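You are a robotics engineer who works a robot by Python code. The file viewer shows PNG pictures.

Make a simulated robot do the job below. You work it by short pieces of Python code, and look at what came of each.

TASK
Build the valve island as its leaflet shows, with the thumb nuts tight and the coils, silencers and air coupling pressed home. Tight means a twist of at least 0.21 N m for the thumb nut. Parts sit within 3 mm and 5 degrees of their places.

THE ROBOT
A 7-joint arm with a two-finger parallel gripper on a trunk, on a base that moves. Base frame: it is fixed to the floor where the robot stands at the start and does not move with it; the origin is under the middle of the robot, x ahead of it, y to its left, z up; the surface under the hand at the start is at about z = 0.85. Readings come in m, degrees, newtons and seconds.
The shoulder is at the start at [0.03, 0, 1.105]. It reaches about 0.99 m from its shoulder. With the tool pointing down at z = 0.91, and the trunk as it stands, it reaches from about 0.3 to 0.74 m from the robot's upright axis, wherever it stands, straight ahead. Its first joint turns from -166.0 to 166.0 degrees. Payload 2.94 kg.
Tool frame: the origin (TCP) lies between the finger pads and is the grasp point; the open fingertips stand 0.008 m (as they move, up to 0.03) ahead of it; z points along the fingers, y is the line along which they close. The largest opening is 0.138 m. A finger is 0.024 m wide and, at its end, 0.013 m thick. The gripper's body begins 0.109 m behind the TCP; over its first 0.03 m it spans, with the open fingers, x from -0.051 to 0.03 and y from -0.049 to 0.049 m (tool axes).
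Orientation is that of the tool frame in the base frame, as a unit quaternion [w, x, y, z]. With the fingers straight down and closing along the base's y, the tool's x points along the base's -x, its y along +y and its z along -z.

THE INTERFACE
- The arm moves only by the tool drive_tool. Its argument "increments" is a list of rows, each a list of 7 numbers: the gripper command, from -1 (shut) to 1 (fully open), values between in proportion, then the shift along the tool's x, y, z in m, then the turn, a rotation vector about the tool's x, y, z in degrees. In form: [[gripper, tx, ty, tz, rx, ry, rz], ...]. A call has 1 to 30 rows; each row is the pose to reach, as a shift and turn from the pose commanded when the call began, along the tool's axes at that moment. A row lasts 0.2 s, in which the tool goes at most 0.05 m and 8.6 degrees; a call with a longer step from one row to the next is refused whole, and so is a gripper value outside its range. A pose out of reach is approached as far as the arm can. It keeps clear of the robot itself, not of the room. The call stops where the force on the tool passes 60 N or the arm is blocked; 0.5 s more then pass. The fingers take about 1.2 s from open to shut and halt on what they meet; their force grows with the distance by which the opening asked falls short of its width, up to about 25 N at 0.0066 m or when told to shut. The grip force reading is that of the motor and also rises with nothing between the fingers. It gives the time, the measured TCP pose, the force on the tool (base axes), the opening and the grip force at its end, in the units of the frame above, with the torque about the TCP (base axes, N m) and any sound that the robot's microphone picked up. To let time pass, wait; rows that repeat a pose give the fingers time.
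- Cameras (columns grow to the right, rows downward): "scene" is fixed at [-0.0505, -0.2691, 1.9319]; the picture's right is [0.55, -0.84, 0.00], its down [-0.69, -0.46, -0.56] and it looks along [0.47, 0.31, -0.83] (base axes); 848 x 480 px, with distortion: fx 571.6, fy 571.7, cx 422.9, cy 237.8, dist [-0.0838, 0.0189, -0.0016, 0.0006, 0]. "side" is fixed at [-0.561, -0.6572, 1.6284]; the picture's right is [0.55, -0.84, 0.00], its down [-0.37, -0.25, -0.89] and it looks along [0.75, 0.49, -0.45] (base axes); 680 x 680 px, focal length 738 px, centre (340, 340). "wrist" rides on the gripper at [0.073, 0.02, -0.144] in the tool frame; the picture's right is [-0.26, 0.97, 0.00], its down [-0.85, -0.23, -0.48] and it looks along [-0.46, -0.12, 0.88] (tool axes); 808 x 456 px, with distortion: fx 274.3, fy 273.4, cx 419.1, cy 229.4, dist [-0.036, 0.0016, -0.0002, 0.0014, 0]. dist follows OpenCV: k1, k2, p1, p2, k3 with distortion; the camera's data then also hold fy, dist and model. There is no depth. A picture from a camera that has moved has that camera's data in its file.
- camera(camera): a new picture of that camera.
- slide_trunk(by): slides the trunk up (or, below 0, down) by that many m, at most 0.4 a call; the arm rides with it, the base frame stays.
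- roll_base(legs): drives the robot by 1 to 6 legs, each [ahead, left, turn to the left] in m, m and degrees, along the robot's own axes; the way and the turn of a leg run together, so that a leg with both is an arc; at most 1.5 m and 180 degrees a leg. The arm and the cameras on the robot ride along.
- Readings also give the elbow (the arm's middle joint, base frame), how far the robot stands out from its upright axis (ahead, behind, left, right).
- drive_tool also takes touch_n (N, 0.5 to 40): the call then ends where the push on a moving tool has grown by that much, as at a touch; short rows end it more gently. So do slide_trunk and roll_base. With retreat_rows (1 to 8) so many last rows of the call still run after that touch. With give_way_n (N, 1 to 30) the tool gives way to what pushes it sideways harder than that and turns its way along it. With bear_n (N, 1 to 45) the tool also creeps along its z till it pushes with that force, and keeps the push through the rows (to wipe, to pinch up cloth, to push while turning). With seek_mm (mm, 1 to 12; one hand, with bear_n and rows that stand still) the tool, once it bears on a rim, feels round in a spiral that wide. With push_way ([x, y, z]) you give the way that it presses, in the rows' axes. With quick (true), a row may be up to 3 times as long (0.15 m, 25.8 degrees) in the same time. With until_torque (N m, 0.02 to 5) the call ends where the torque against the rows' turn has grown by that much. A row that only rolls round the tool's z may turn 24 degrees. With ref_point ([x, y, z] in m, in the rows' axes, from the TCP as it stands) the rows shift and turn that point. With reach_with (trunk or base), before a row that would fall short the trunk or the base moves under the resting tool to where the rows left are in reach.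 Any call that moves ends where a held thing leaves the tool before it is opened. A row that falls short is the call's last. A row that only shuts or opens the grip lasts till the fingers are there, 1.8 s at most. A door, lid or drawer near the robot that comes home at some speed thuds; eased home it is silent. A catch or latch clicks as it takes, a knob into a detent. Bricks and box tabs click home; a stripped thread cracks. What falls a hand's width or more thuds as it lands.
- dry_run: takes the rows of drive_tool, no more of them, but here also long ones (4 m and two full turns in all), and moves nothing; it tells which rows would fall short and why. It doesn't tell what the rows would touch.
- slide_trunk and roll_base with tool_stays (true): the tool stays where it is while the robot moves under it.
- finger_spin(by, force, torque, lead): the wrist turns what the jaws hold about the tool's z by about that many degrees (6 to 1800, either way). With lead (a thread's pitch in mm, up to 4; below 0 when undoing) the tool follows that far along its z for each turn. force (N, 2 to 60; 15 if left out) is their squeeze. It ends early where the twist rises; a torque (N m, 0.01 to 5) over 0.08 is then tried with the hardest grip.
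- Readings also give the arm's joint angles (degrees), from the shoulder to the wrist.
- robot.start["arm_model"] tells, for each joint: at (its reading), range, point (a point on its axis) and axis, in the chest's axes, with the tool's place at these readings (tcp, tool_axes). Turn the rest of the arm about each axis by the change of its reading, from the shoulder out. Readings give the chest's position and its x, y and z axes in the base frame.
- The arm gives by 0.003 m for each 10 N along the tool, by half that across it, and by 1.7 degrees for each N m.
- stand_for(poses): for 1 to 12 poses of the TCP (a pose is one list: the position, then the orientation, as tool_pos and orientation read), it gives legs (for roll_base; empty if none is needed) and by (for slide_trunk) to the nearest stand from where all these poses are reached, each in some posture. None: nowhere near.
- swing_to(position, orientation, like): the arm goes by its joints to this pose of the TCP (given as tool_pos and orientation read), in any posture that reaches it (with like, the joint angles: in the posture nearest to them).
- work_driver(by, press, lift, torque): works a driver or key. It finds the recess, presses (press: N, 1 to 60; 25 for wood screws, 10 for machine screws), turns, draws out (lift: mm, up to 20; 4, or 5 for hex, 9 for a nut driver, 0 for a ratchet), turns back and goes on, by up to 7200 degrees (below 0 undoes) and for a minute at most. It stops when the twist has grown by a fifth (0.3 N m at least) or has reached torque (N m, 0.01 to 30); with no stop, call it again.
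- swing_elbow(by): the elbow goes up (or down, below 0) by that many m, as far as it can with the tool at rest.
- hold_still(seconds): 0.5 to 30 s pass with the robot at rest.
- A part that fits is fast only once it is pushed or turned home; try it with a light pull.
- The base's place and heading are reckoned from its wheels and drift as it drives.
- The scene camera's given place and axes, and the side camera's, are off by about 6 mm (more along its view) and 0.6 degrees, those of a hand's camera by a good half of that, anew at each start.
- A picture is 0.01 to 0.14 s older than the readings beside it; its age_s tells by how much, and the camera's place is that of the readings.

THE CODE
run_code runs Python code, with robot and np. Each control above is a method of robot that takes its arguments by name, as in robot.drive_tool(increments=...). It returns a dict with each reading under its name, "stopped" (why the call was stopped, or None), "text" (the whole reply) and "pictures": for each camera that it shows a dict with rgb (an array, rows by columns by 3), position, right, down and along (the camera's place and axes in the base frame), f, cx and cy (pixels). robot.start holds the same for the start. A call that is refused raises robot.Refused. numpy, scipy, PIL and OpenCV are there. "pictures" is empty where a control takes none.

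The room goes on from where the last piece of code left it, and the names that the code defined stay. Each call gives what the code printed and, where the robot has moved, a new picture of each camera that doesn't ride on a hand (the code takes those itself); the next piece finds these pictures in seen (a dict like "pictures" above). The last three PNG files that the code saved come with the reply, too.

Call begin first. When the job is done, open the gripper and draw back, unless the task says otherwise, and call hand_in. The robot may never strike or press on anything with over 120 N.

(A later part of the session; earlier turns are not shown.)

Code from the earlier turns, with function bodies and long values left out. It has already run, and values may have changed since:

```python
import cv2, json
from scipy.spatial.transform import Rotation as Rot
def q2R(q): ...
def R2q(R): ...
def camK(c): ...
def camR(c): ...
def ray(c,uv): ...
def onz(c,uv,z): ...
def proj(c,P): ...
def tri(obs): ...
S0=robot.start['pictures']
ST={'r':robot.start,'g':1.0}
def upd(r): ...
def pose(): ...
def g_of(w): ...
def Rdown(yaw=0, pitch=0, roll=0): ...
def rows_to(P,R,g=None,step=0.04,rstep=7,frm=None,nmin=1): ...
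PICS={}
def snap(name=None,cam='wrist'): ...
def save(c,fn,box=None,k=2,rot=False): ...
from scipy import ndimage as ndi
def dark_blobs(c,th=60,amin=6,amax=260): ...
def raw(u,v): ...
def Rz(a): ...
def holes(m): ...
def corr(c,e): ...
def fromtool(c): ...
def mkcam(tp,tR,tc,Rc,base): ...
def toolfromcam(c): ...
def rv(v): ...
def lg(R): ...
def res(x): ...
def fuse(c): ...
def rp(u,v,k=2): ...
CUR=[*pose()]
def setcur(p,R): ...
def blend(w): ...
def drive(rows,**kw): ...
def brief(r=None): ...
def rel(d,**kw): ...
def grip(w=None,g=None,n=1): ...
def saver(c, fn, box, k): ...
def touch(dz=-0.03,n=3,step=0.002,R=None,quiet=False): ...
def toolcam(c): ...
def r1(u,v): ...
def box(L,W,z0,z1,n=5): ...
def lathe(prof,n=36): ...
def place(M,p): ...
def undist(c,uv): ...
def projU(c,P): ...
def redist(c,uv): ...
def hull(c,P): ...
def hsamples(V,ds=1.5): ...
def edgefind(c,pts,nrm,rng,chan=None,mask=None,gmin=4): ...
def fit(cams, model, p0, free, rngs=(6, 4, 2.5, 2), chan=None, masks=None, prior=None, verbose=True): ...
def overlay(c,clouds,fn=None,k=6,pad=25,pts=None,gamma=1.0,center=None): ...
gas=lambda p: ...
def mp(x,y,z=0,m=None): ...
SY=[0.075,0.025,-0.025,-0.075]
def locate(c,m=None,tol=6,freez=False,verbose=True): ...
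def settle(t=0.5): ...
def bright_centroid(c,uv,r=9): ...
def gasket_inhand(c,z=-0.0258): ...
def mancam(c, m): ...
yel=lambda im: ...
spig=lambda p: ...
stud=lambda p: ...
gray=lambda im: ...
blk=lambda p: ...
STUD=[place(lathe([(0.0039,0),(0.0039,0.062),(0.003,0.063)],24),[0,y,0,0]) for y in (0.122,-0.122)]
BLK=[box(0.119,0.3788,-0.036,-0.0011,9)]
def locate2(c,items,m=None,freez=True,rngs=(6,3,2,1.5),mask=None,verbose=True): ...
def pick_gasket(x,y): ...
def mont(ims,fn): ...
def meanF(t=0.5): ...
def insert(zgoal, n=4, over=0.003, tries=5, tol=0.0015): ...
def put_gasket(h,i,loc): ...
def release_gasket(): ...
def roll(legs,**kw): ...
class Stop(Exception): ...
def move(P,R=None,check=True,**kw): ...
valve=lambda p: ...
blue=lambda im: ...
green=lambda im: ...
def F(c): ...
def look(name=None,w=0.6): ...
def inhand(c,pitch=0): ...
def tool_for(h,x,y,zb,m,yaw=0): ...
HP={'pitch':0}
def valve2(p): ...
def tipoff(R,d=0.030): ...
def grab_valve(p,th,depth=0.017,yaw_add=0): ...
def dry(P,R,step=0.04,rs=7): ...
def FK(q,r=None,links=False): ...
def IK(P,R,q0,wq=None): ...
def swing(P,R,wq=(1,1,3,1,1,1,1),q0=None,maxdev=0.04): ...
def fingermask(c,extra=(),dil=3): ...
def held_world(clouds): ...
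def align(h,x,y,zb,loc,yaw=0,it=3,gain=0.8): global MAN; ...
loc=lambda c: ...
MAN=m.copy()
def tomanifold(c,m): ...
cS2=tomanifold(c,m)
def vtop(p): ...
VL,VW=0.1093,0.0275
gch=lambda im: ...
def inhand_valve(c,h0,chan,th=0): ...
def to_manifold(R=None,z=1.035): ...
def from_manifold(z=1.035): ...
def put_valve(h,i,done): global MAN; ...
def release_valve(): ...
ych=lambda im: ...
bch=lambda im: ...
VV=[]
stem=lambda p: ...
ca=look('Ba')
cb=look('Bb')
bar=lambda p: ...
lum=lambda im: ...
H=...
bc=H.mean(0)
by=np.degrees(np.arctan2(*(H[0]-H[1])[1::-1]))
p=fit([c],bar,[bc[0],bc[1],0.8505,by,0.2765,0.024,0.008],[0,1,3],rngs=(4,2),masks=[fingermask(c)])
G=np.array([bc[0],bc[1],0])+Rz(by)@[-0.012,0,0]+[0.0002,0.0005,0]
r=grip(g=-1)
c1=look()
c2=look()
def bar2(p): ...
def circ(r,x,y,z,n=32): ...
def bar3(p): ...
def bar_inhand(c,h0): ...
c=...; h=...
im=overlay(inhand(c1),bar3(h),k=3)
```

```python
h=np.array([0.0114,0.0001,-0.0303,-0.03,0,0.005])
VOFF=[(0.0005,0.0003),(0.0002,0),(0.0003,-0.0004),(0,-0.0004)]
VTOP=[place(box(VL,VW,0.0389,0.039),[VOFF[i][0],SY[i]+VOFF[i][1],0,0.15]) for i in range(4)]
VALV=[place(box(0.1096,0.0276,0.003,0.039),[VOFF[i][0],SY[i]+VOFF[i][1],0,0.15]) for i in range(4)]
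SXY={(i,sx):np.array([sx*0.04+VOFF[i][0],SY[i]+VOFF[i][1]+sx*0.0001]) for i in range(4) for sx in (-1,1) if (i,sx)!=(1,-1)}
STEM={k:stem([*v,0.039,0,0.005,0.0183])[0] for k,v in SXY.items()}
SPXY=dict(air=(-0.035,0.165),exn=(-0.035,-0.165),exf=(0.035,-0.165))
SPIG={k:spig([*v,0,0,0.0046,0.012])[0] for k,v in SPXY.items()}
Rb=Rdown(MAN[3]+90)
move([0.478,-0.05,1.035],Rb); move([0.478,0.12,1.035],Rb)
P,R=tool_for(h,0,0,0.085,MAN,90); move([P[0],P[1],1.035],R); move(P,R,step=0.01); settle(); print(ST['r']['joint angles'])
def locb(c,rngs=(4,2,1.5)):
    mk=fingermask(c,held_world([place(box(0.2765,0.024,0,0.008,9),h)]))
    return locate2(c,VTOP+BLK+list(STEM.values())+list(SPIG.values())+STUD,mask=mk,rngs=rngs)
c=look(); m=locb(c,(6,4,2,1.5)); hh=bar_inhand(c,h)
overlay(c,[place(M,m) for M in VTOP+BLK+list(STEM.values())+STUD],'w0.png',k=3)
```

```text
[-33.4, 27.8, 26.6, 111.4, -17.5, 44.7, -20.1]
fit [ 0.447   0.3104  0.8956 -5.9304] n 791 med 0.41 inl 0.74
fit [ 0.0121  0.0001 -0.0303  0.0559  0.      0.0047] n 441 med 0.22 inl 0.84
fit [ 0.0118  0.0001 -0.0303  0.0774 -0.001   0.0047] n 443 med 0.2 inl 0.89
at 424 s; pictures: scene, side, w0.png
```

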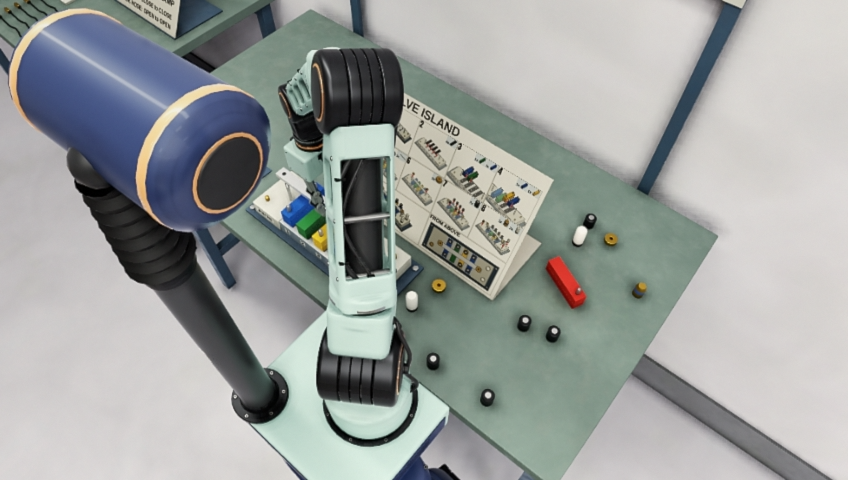

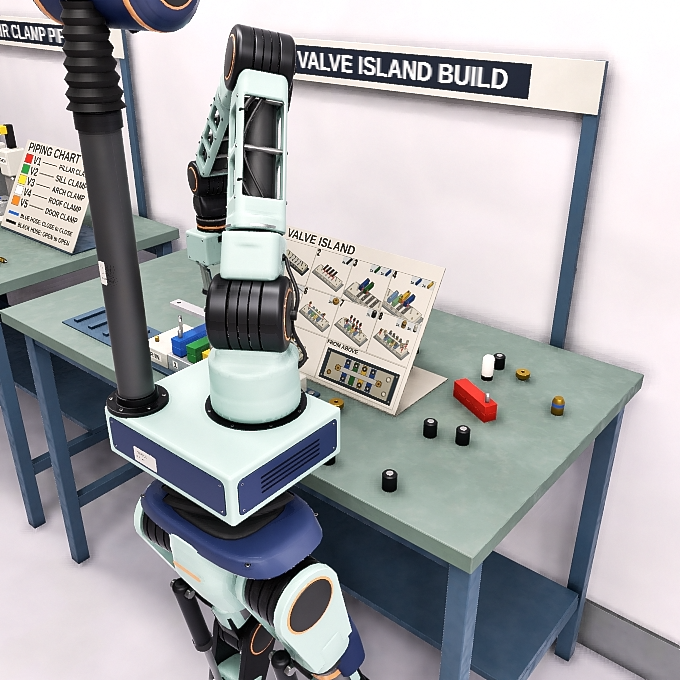

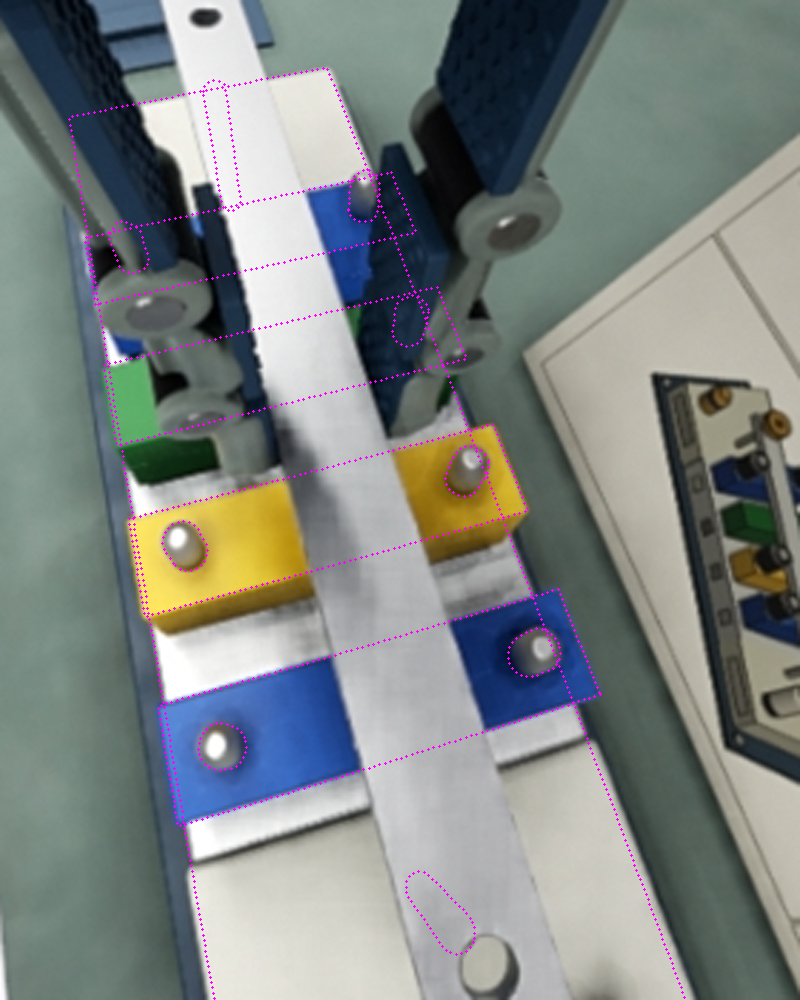

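```python
MAN=m.copy(); h[0]=0.0116; h[3]=0.02
P,R=tool_for(h,0,0,0.069,MAN,90); move(P,R,step=0.004); settle()
c=align(h,0,0,0.066,locb,yaw=90)
c=look(); m=locb(c); print(Rz(-m[3])@(tool_for(h,0,0,0.066,m,90)[0]-CUR[0]))
mont([overlay(c,[place(STUD[0],m)],k=8,pad=25),overlay(c,[place(STUD[1],m)],k=8,pad=25)],'w0.png')
```

```text
fit [ 0.4473  0.3102  0.8955 -5.9913] n 806 med 0.43 inl 0.75
  corr mm [ 0.52 -0.17 -3.7 ] rot [ 0.03  0.11 -0.06]
fit [ 0.448   0.31    0.8956 -6.0156] n 813 med 0.44 inl 0.69
  corr mm [ 0.74 -0.17  0.11] rot [-0.   -0.   -0.02]
fit [ 0.4479  0.3107  0.8964 -5.9763] n 802 med 0.43 inl 0.74
  corr mm [0.09 0.62 0.81] rot [-0.    0.    0.04]
fit [ 0.4479  0.3111  0.8957 -5.9518] n 795 med 0.44 inl 0.71
[-0.      0.0005 -0.0007]
at 429 s; pictures: scene, side, w0.png
```

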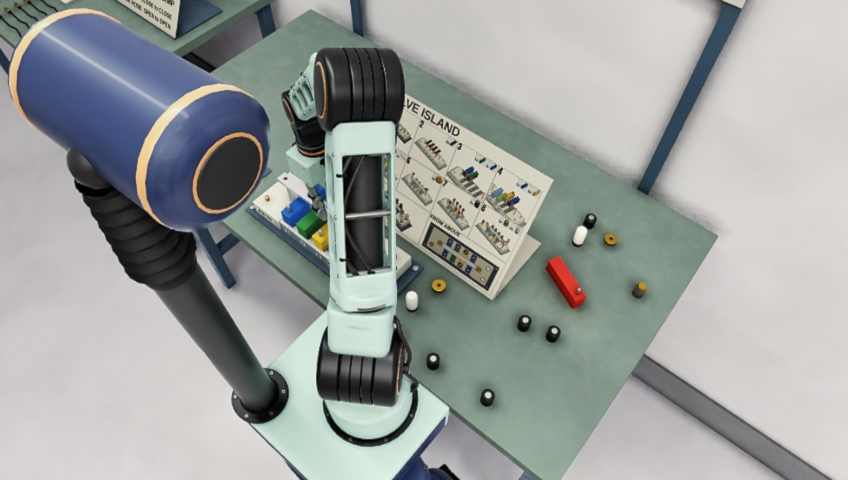

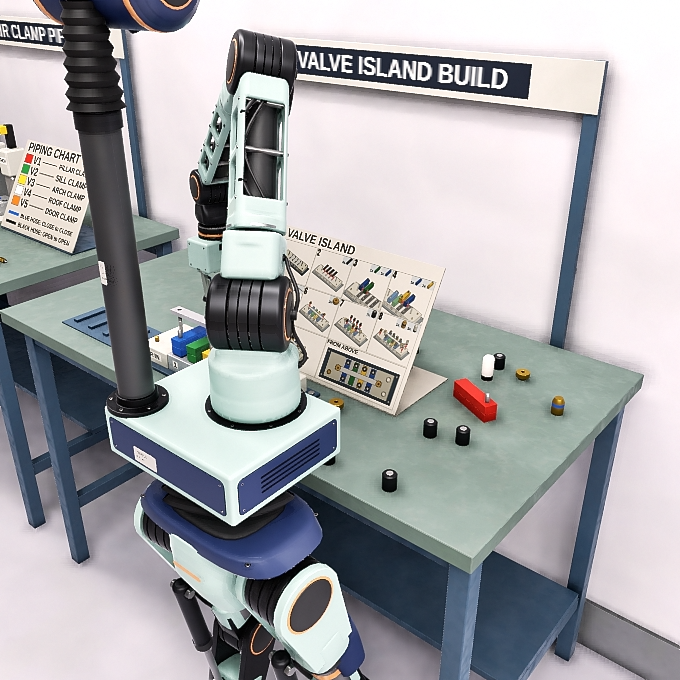

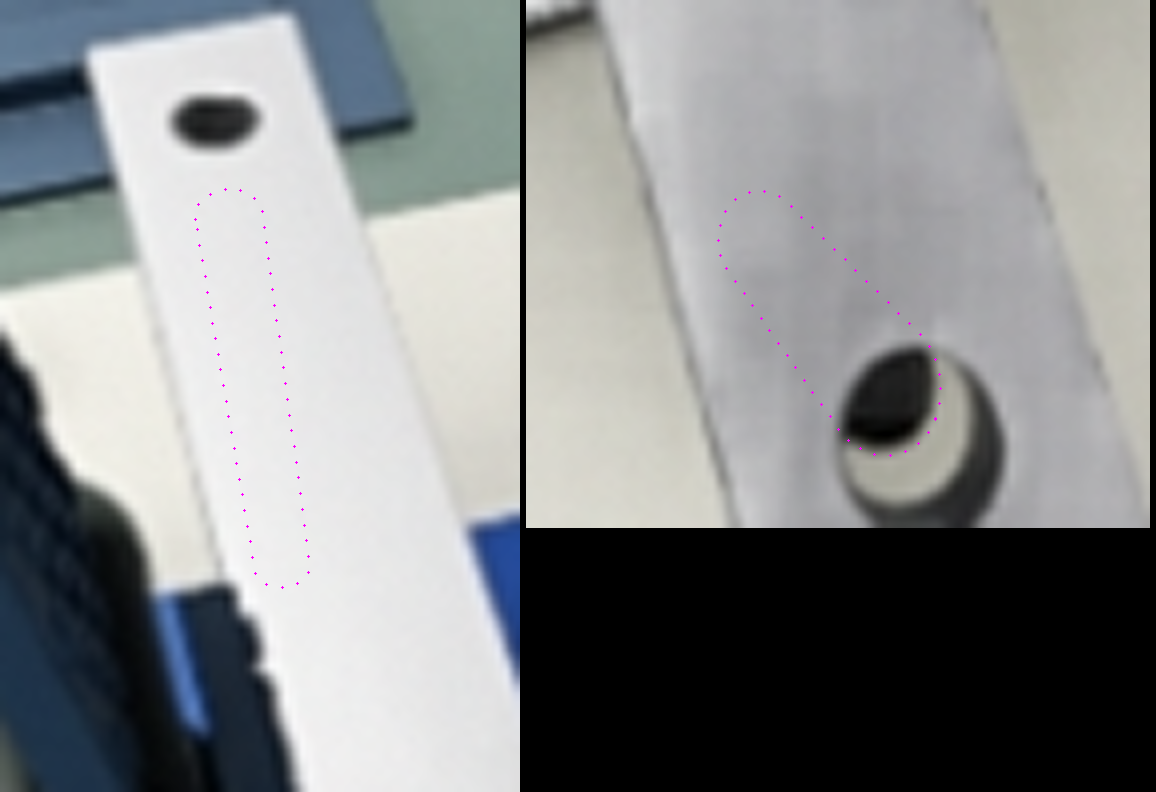

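```python
MAN=m.copy(); rel(Rz(m[3])@[0,0.0005,0],step=0.001)
r=touch(-0.012,2.5,0.0008); F_=meanF(); print(F_,ST['r']['wrist_torque'])
c=look(); m=locb(c); hh=bar_inhand(c,h); print('bar bottom',CUR[0][2]+h[2]-m[2],Rz(-m[3])@(tool_for(h,0,0,0.066,m,90)[0]-CUR[0]))
mont([overlay(c,[place(STUD[0],m)],k=8,pad=25),overlay(c,[place(STUD[1],m)],k=8,pad=25)],'w0.png')
```

```text
t 432.4 pos [0.4469, 0.2968, 0.9806] F [0.1, -0.3, -2.5] T [0.0, 0.02, 0.01] w 0.0241 gf 24.1 stop None {}
[ 0.08 -0.09 -1.54] [-0.02, 0.0, -0.01]
fit [ 0.4473  0.3099  0.8956 -5.9926] n 805 med 0.42 inl 0.76
fit [ 0.0114  0.0001 -0.0303  0.0216  0.      0.0049] n 440 med 0.25 inl 0.84
fit [ 0.0113  0.0001 -0.03    0.0627 -0.0022  0.0049] n 441 med 0.2 inl 0.92
bar bottom 0.05463423531462719 [-0.0007  0.0001  0.0114]
at 433 s; pictures: scene, side, w0.png
```

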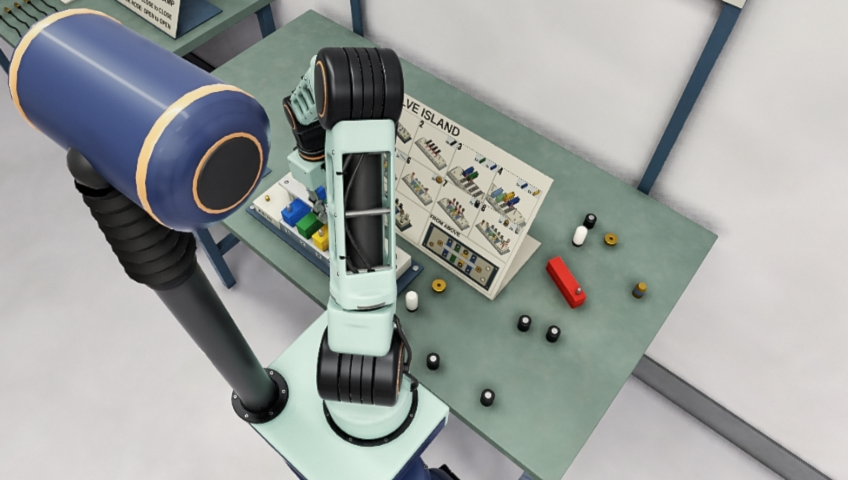

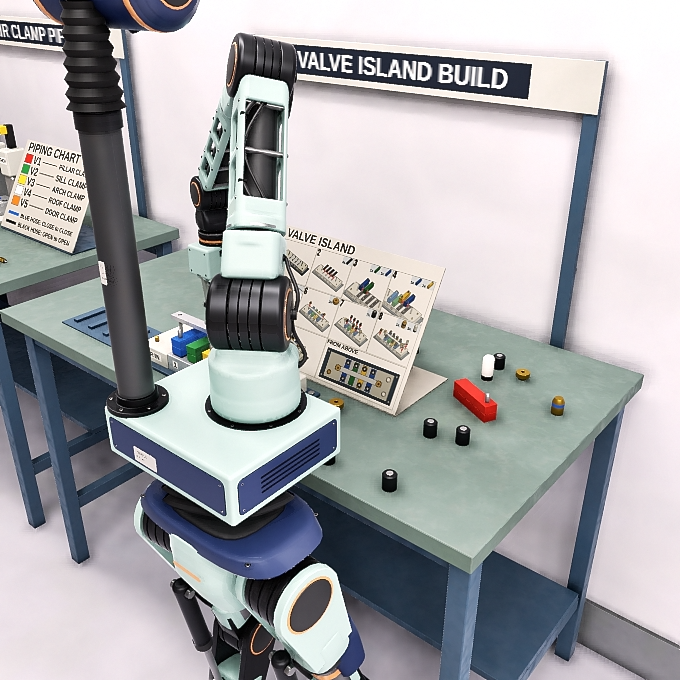

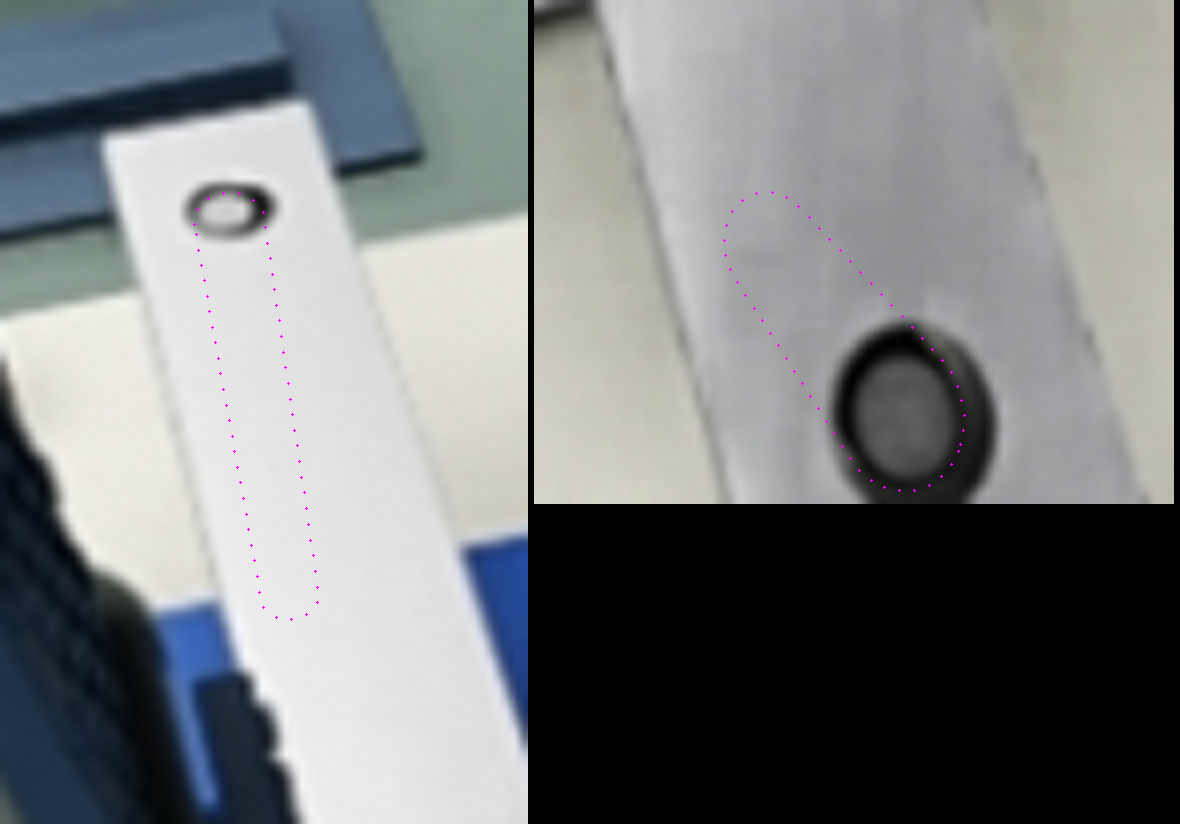

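```python
MAN=m.copy(); rel(Rz(m[3])@[-0.0005,0,0],step=0.001)
ok=insert(MAN[2]+0.039-h[2],n=4); print(ok)
c=look(); m=locb(c); print('bar bottom',CUR[0][2]+h[2]-m[2],Rz(-m[3])@(tool_for(h,0,0,0.039,m,90)[0]-CUR[0]))
if ok:
    grip(0.030); r=touch(0.035,3,0.003); move([*CUR[0][:2],1.03]); grip(0.138)
    move(mp(0,0,0.125),Rdown(-6,20)); settle(); c=look('BarDone'); save(c,'w0.png',rot=True)
```

```text
z 0.9664 goal 0.9649 F [ 0.29  0.09 -0.14] stopped
False
fit [ 0.4473  0.3097  0.8956 -5.988 ] n 832 med 0.44 inl 0.78
bar bottom 0.04024528482036793 [-0.0001 -0.0003 -0.0012]
at 437 s; pictures: scene, side
```

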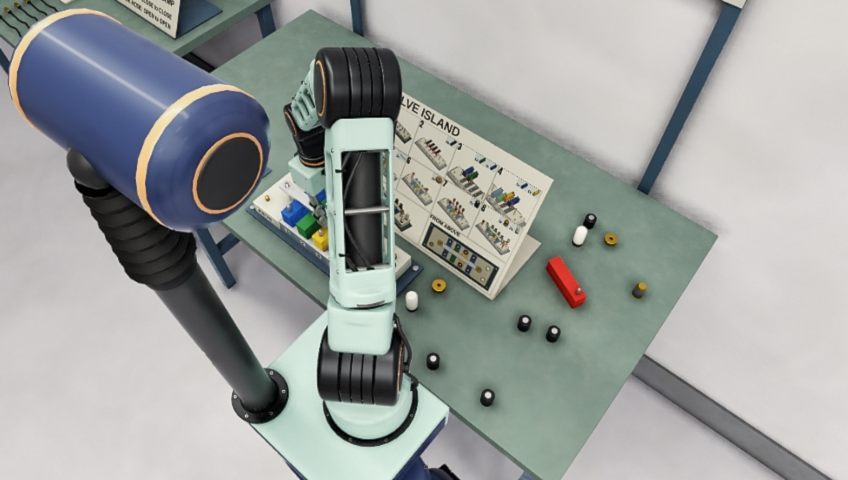

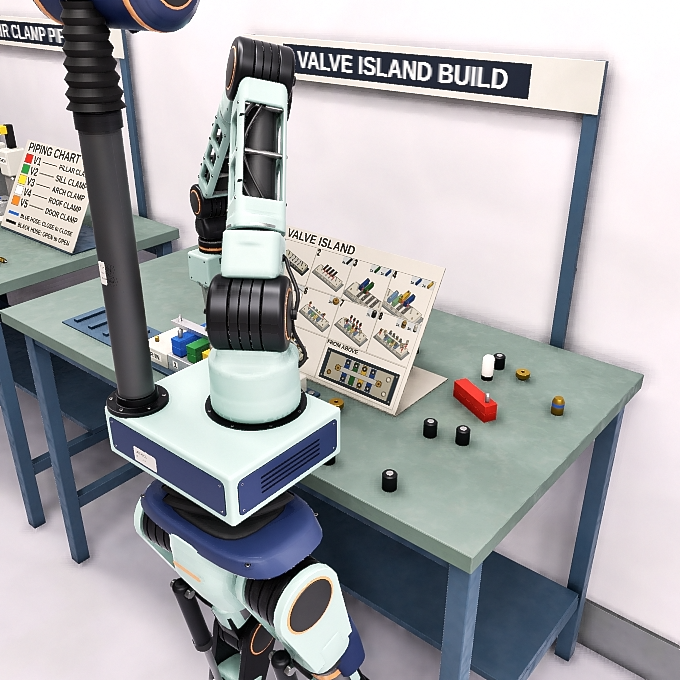

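```python
grip(0.030); r=touch(0.035,3,0.003); move([*CUR[0][:2],1.03]); grip(0.138)
move(mp(0,0,0.125),Rdown(-6,20)); settle(); c=look('BarDone'); save(c,'w0.png',rot=True)
BAR=[place(box(0.2765,0.024,0.039,0.047,9),[0,0,0,90])]
m=locate2(c,VTOP+BLK+list(STEM.values())+list(SPIG.values())+STUD,mask=fingermask(c,[place(BAR[0],MAN)]))
p=fit([tomanifold(c,m)],bar3,[0,0,0.039,90,0,0.005],[0,1,2,3,4],rngs=(3,2))
```

```text
t 440.7 pos [0.4463, 0.2989, 1.0009] F [0.6, 0.6, 0.4] T [-0.01, 0.0, 0.0] w 0.0297 gf 0.1 stop None {}
fit [ 0.4481  0.3091  0.895  -5.982 ] n 1654 med 0.28 inl 0.79
fit [-0.0003  0.0007  0.0414 89.8339  0.0005  0.005 ] n 565 med 0.12 inl 0.94
at 446 s; pictures: scene, side, w0.png
```

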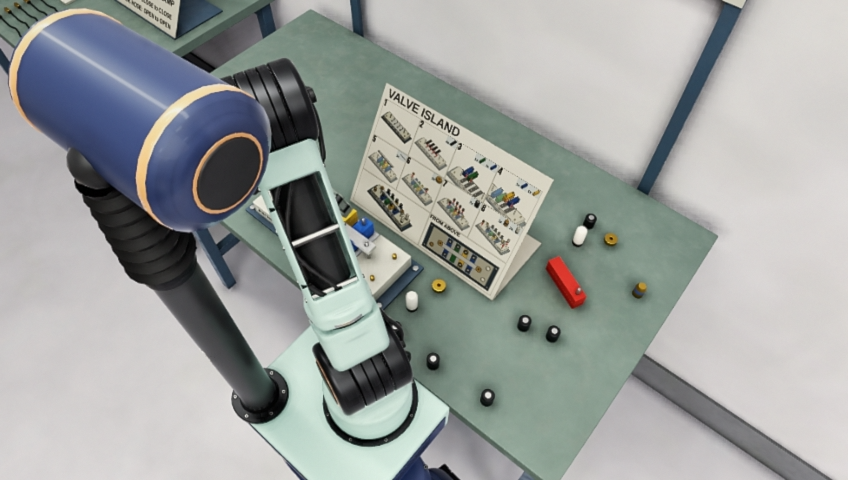

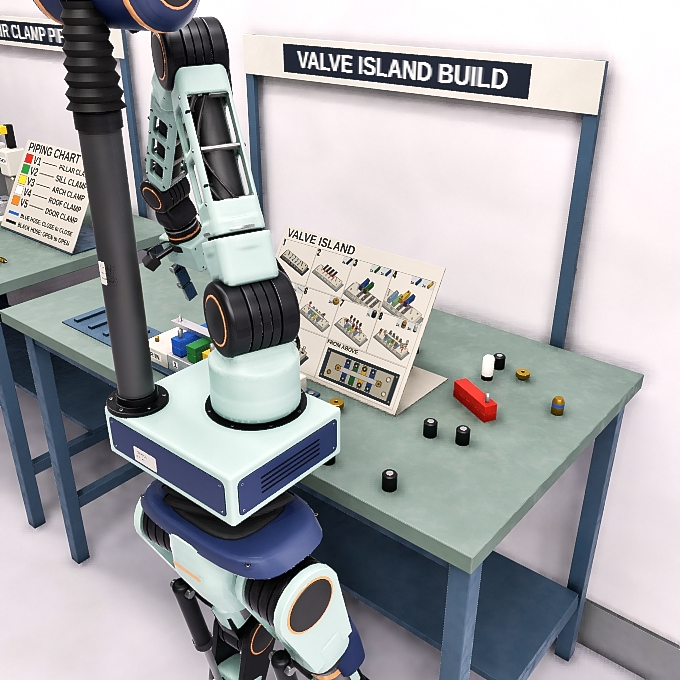

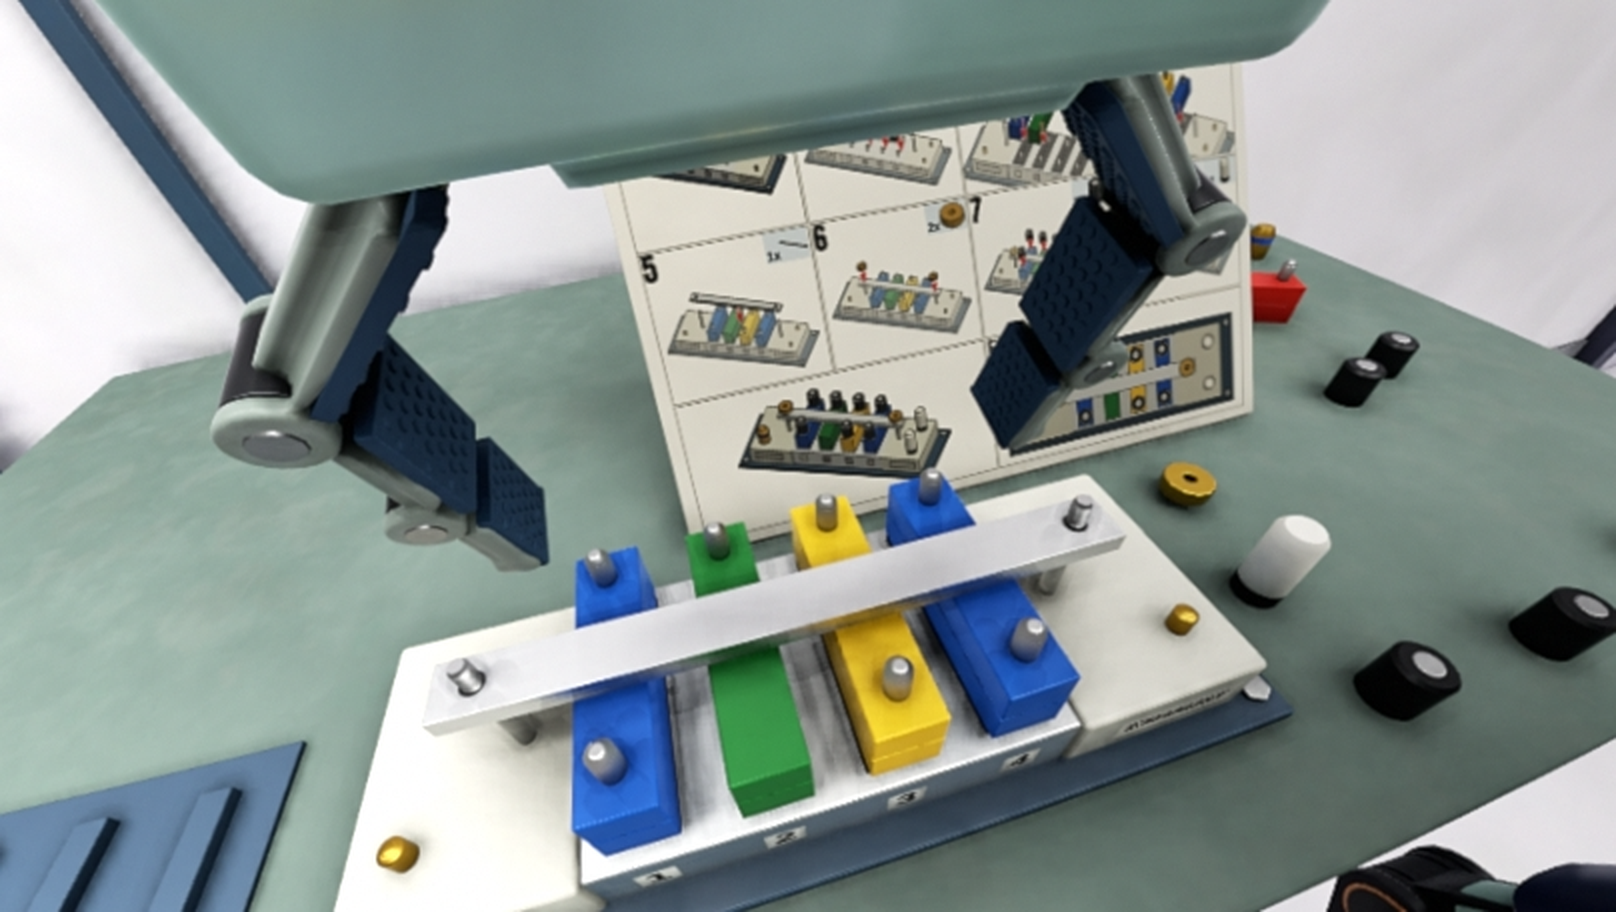

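```python
MAN=m.copy()
BAR=[place(box(0.2765,0.024,0.039,0.049,9),[-0.0003,0.0005,0,89.85])]
zs=np.arange(0.040,0.066,0.0001)
d=cS2['position'][:2]-[0,0.122]; d/=np.linalg.norm(d)
uv=proj(cS2,np.c_[np.full(len(zs),d[0]*0.004),np.full(len(zs),0.122+d[1]*0.004),zs])
v=ndi.map_coordinates(cS2['rgb'].astype(float).mean(2),[uv[:,1],uv[:,0]],order=3)
from scipy.signal import find_peaks
pk=find_peaks(-v,prominence=5)[0]; print(zs[pk]*1000,np.diff(zs[pk])*1000)
im0=overlay(cS2,[STUD[0][24:]],k=14,pad=35)
n1=onz(c,rp(1190,479),0.8505+0.012); print(n1)
grip(0.06)
move([0.478,0.12,1.03],Rdown(-6)); move([n1[0]+0.005,n1[1],0.98],Rdown(-6,12)); settle(); ca=look('Na')
move([n1[0],n1[1],0.93],Rdown(-6,0)); settle(); cb=look('Nb'); print(ST['r']['joint angles'])
nut=lambda p:[place(lathe([(p[4]*0.8,0),(p[4],0.003),(p[4],p[5])]),p)]
mont([im0]+[overlay(c,nut([n1[0],n1[1],0.8505,0,0.015,0.012]),k=10,pad=12) for c in (ca,cb)],'w0.png')
```

```text
[47.3 49.7 51.  52.1 53.3 54.8 56.  57.2 59.6 62.2] [2.4 1.3 1.1 1.2 1.5 1.2 1.2 2.4 2.6]
[0.4782 0.0297 0.8625]
[-17.2, 23.9, 1.5, 135.4, -2.2, 20.4, 20.7]
at 452 s; pictures: scene, side, w0.png
```

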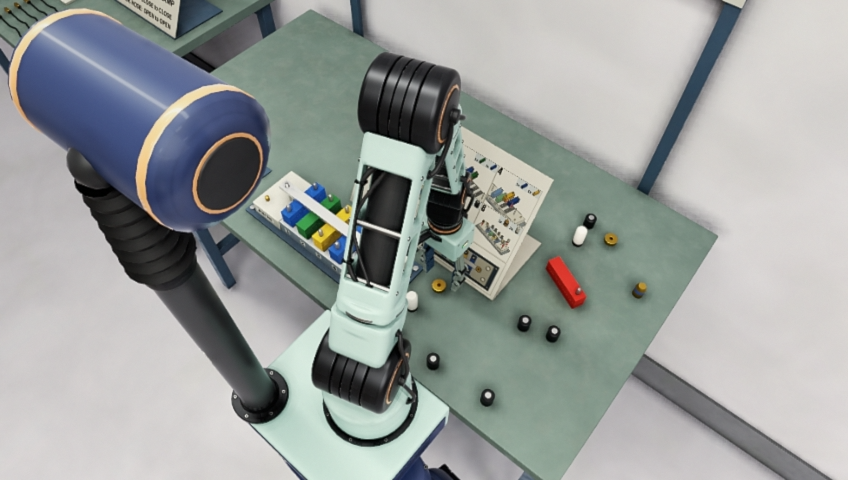

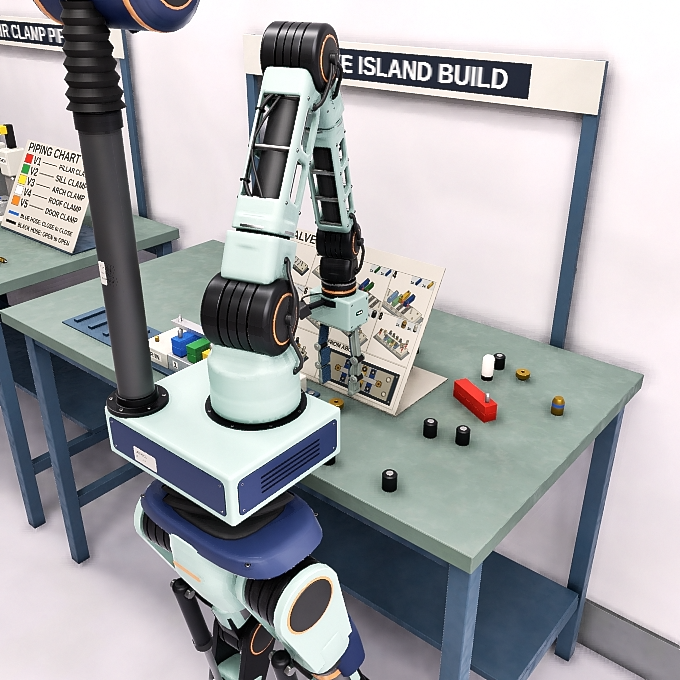

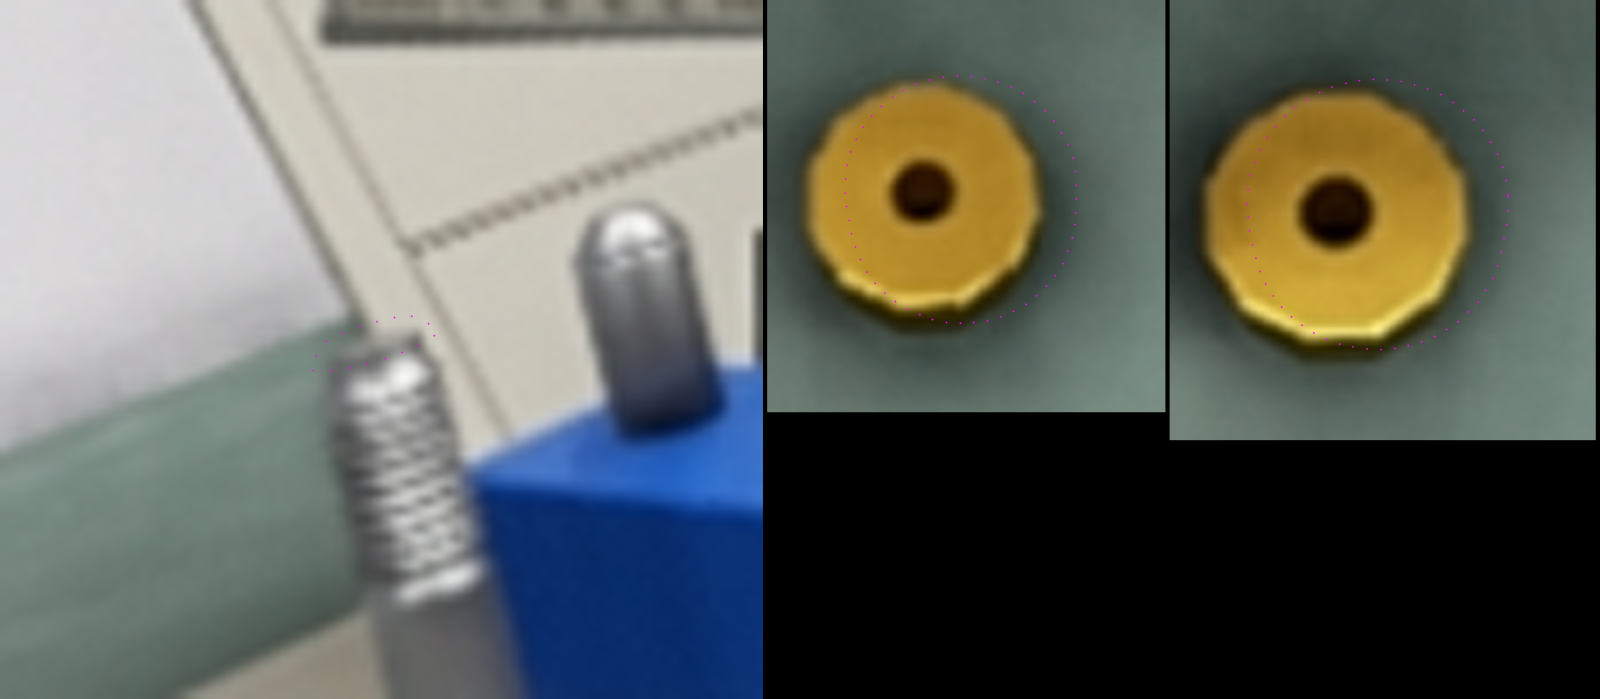

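```python
def gon(af,z,n=12): 
    a=(np.arange(n)+0.5)*2*np.pi/n; r=af/2/np.cos(np.pi/n); return np.c_[r*np.cos(a),r*np.sin(a),np.full(n,z)]
nuttop=lambda p:[place(gon(p[4],0),p)]
nuthole=lambda p:[place(circ(p[4],0,0,0),p)]
def holeuv(c,P,r=0.004,tol=12):
    g=c['rgb'].astype(float)[...,0]; u=proj(c,P)[0]; x,y=int(u[0]),int(u[1]); k=tol
    sub=ndi.gaussian_filter(g[y-k:y+k+1,x-k:x+k+1],1.0); ring=ndi.uniform_filter(ndi.maximum_filter(sub,9),9)
    yy,xx=np.mgrid[-k:k+1,-k:k+1]; sc_=(ndi.gaussian_filter(sub,6)-ndi.gaussian_filter(sub,2)); j=np.unravel_index(sc_.argmax(),sc_.shape)
    return np.array([x-k+j[1],y-k+j[0]],float)
cd=PICS['BarDone']
P0=onz(cb,holeuv(cb,[n1[0],n1[1]+0.004,0.8625]),0.8625); print(P0)
neg=lambda im:-im[...,0]
for c in (ca,cb,cd): ph_=fit([c],nuthole,[*P0,0,0.004],[0,1,4],chan=neg,rngs=(4,3,2))
ph_=fit([ca,cb,cd],nuthole,[*P0,0,0.004],[0,1,2,4],chan=neg,rngs=(4,3,2))
best=None
for a in (0,10,20):
    pn=fit([cb],nuttop,[*P0,a,0.03],[0,1,3,4],chan=yel,rngs=(3,2,1.5))
mont([overlay(c,nuttop(pn)+nuthole(ph_),k=12,pad=10) for c in (cd,PICS['S1'] if False else ca,cb)],'w0.png')
```

```text
[0.4778 0.0353 0.8625]
fit [0.479  0.0346 0.8625 0.     0.0041] n 19 med 0.05 inl 1.0
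fit [0.4786 0.0347 0.8625 0.     0.0042] n 22 med 0.04 inl 1.0
fit [0.4645 0.0615 0.8625 0.     0.028 ] n 41 med 0.57 inl 0.54
fit [0.4769 0.0352 0.8676 0.     0.0041] n 56 med 0.09 inl 1.0
fit [ 0.4784  0.0348  0.8625 11.6201  0.0295] n 78 med 0.05 inl 1.0
fit [ 0.4784  0.0348  0.8625 11.7266  0.0295] n 78 med 0.05 inl 1.0
fit [ 0.4784  0.0348  0.8625 11.7452  0.0295] n 78 med 0.05 inl 1.0
at 452 s; pictures: w0.png
```

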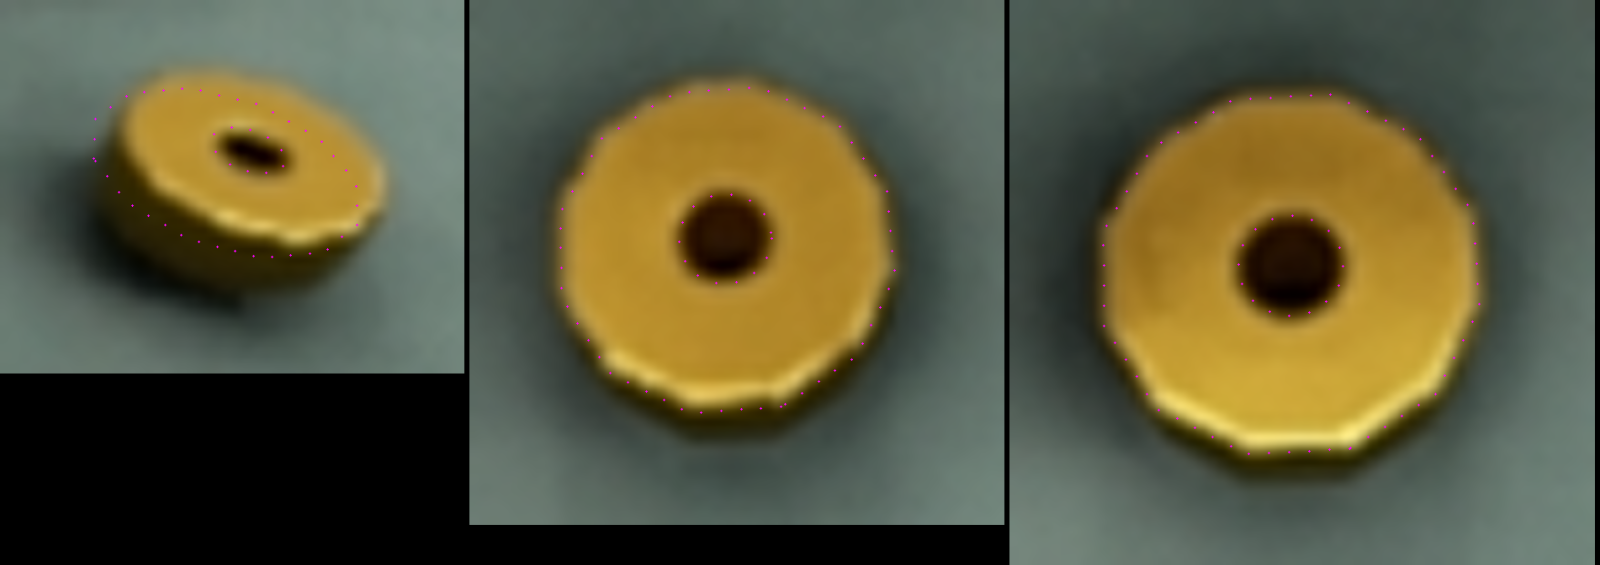

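```python
nutfull=lambda p:[place(np.vstack([gon(p[4],0),gon(p[4],-p[5])]),p)]
pn=fit([cb],nuttop,[0.4769,0.0352,0.8675,11.7,0.029],[0,1,3,4],chan=yel,rngs=(3,2,1.5))
pf=fit([cd],nutfull,[*pn[:5],0.012],[0,1,5],rngs=(3,2,1.5))
q=Rz(-MAN[3])@(pn[:3]-MAN[:3])
pf2=fit([VV[1]],nutfull,[*q,11.7+6,0.029,0.012],[0,1,5],rngs=(4,3,2,1.5))
sd_=cv2.resize(seen['side']['rgb'][390:420,320:352] if False else S0['side']['rgb'][390:420,320:352],None,fx=14,fy=14,interpolation=cv2.INTER_CUBIC)
mont([overlay(cd,nutfull(pf),k=14,pad=8,gamma=0.6),overlay(VV[1],nutfull(pf2),k=14,pad=8,gamma=0.6),sd_],'w0.png')
```

```text
fit [ 0.4767  0.0353  0.8675 11.8371  0.0288] n 78 med 0.05 inl 1.0
fit [ 0.4765  0.0353  0.8675 11.8371  0.0288  0.0156] n 61 med 0.28 inl 0.9
fit [ 0.056  -0.2691 -0.0275 17.7     0.029   0.0153] n 65 med 0.28 inl 0.92
at 452 s; pictures: w0.png
```

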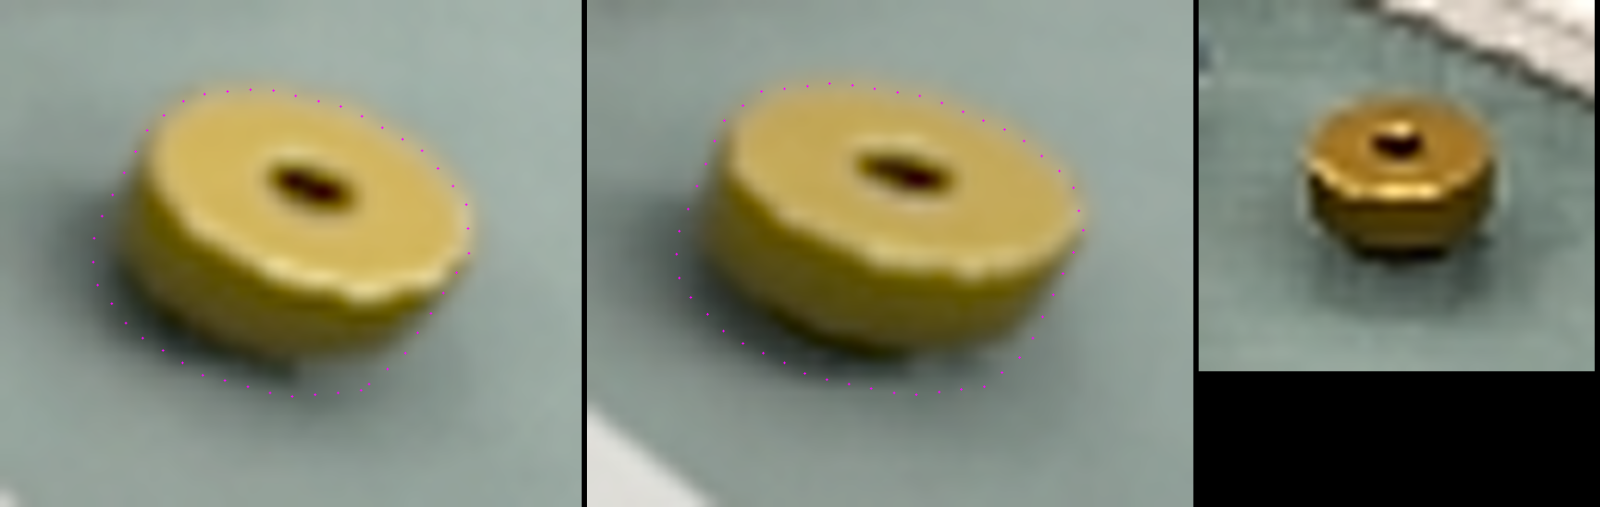

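```python
def grab_round(x,y,yaw,ztcp,wopen,th=0,g=-1):
    R=Rdown(yaw,th); HP['pitch']=th
    P=np.array([x,y,ztcp]); 
    if th: P[:2]-=tipoff(R,0.022)[:2]
    grip(wopen); move([P[0],P[1],max(ztcp+0.02,min(CUR[0][2],ztcp+0.05))],R,step=0.015)
    r=touch(ztcp-CUR[0][2],2.5,0.0025,quiet=True)
    if r['stopped']: brief(r); raise Stop('touched early')
    r=grip(g=g); brief(r); return r
def nut_inhand(c,z=-0.0178,th=0,x0=0):
    ci=inhand(c,th); mk=fingermask(c,dil=0)
    uv=holeuv(ci,[x0,0,z]); P=onz(ci,uv,z)
    a=fit([ci],nuthole,[*P,0,0.0041],[0,1,4],chan=neg,rngs=(3,2))
    b=fit([ci],nuttop,[*a[:3],0,0.0288],[0,1,3,4],chan=yel,rngs=(2,1.5))
    return a,b,overlay(ci,nuthole(a)+nuttop(b),k=10,pad=15)
grab_round(pn[0],pn[1],11.8,0.885,0.044)
c1=look(); a,b,i1=nut_inhand(c1)
rel([0,0,0.01],step=0.004); print(meanF())
move([0.47,0.04,1.0],step=0.03); settle(); c2=look(); a,b,i2=nut_inhand(c2); mont([i1,i2],'w0.png')
```

```text
t 458.3 pos [0.4758, 0.0347, 0.8845] F [-0.3, 0.4, -0.1] T [-0.01, -0.03, -0.02] w 0.0282 gf 25.2 stop None {'mean force': [-0.22, -0.06, 0.13]}
fit [ 0.0028  0.0002 -0.0178  0.      0.0042] n 26 med 0.08 inl 1.0
fit [ 0.0025  0.0003 -0.0178 -4.8391  0.0288] n 92 med 0.15 inl 0.92
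[ 0.08  0.29 -0.61]
fit [ 0.0029  0.0001 -0.0178  0.      0.0041] n 26 med 0.09 inl 0.85
fit [ 0.0026  0.0002 -0.0178 -4.4221  0.0286] n 91 med 0.23 inl 1.0
at 462 s; pictures: scene, side, w0.png
```

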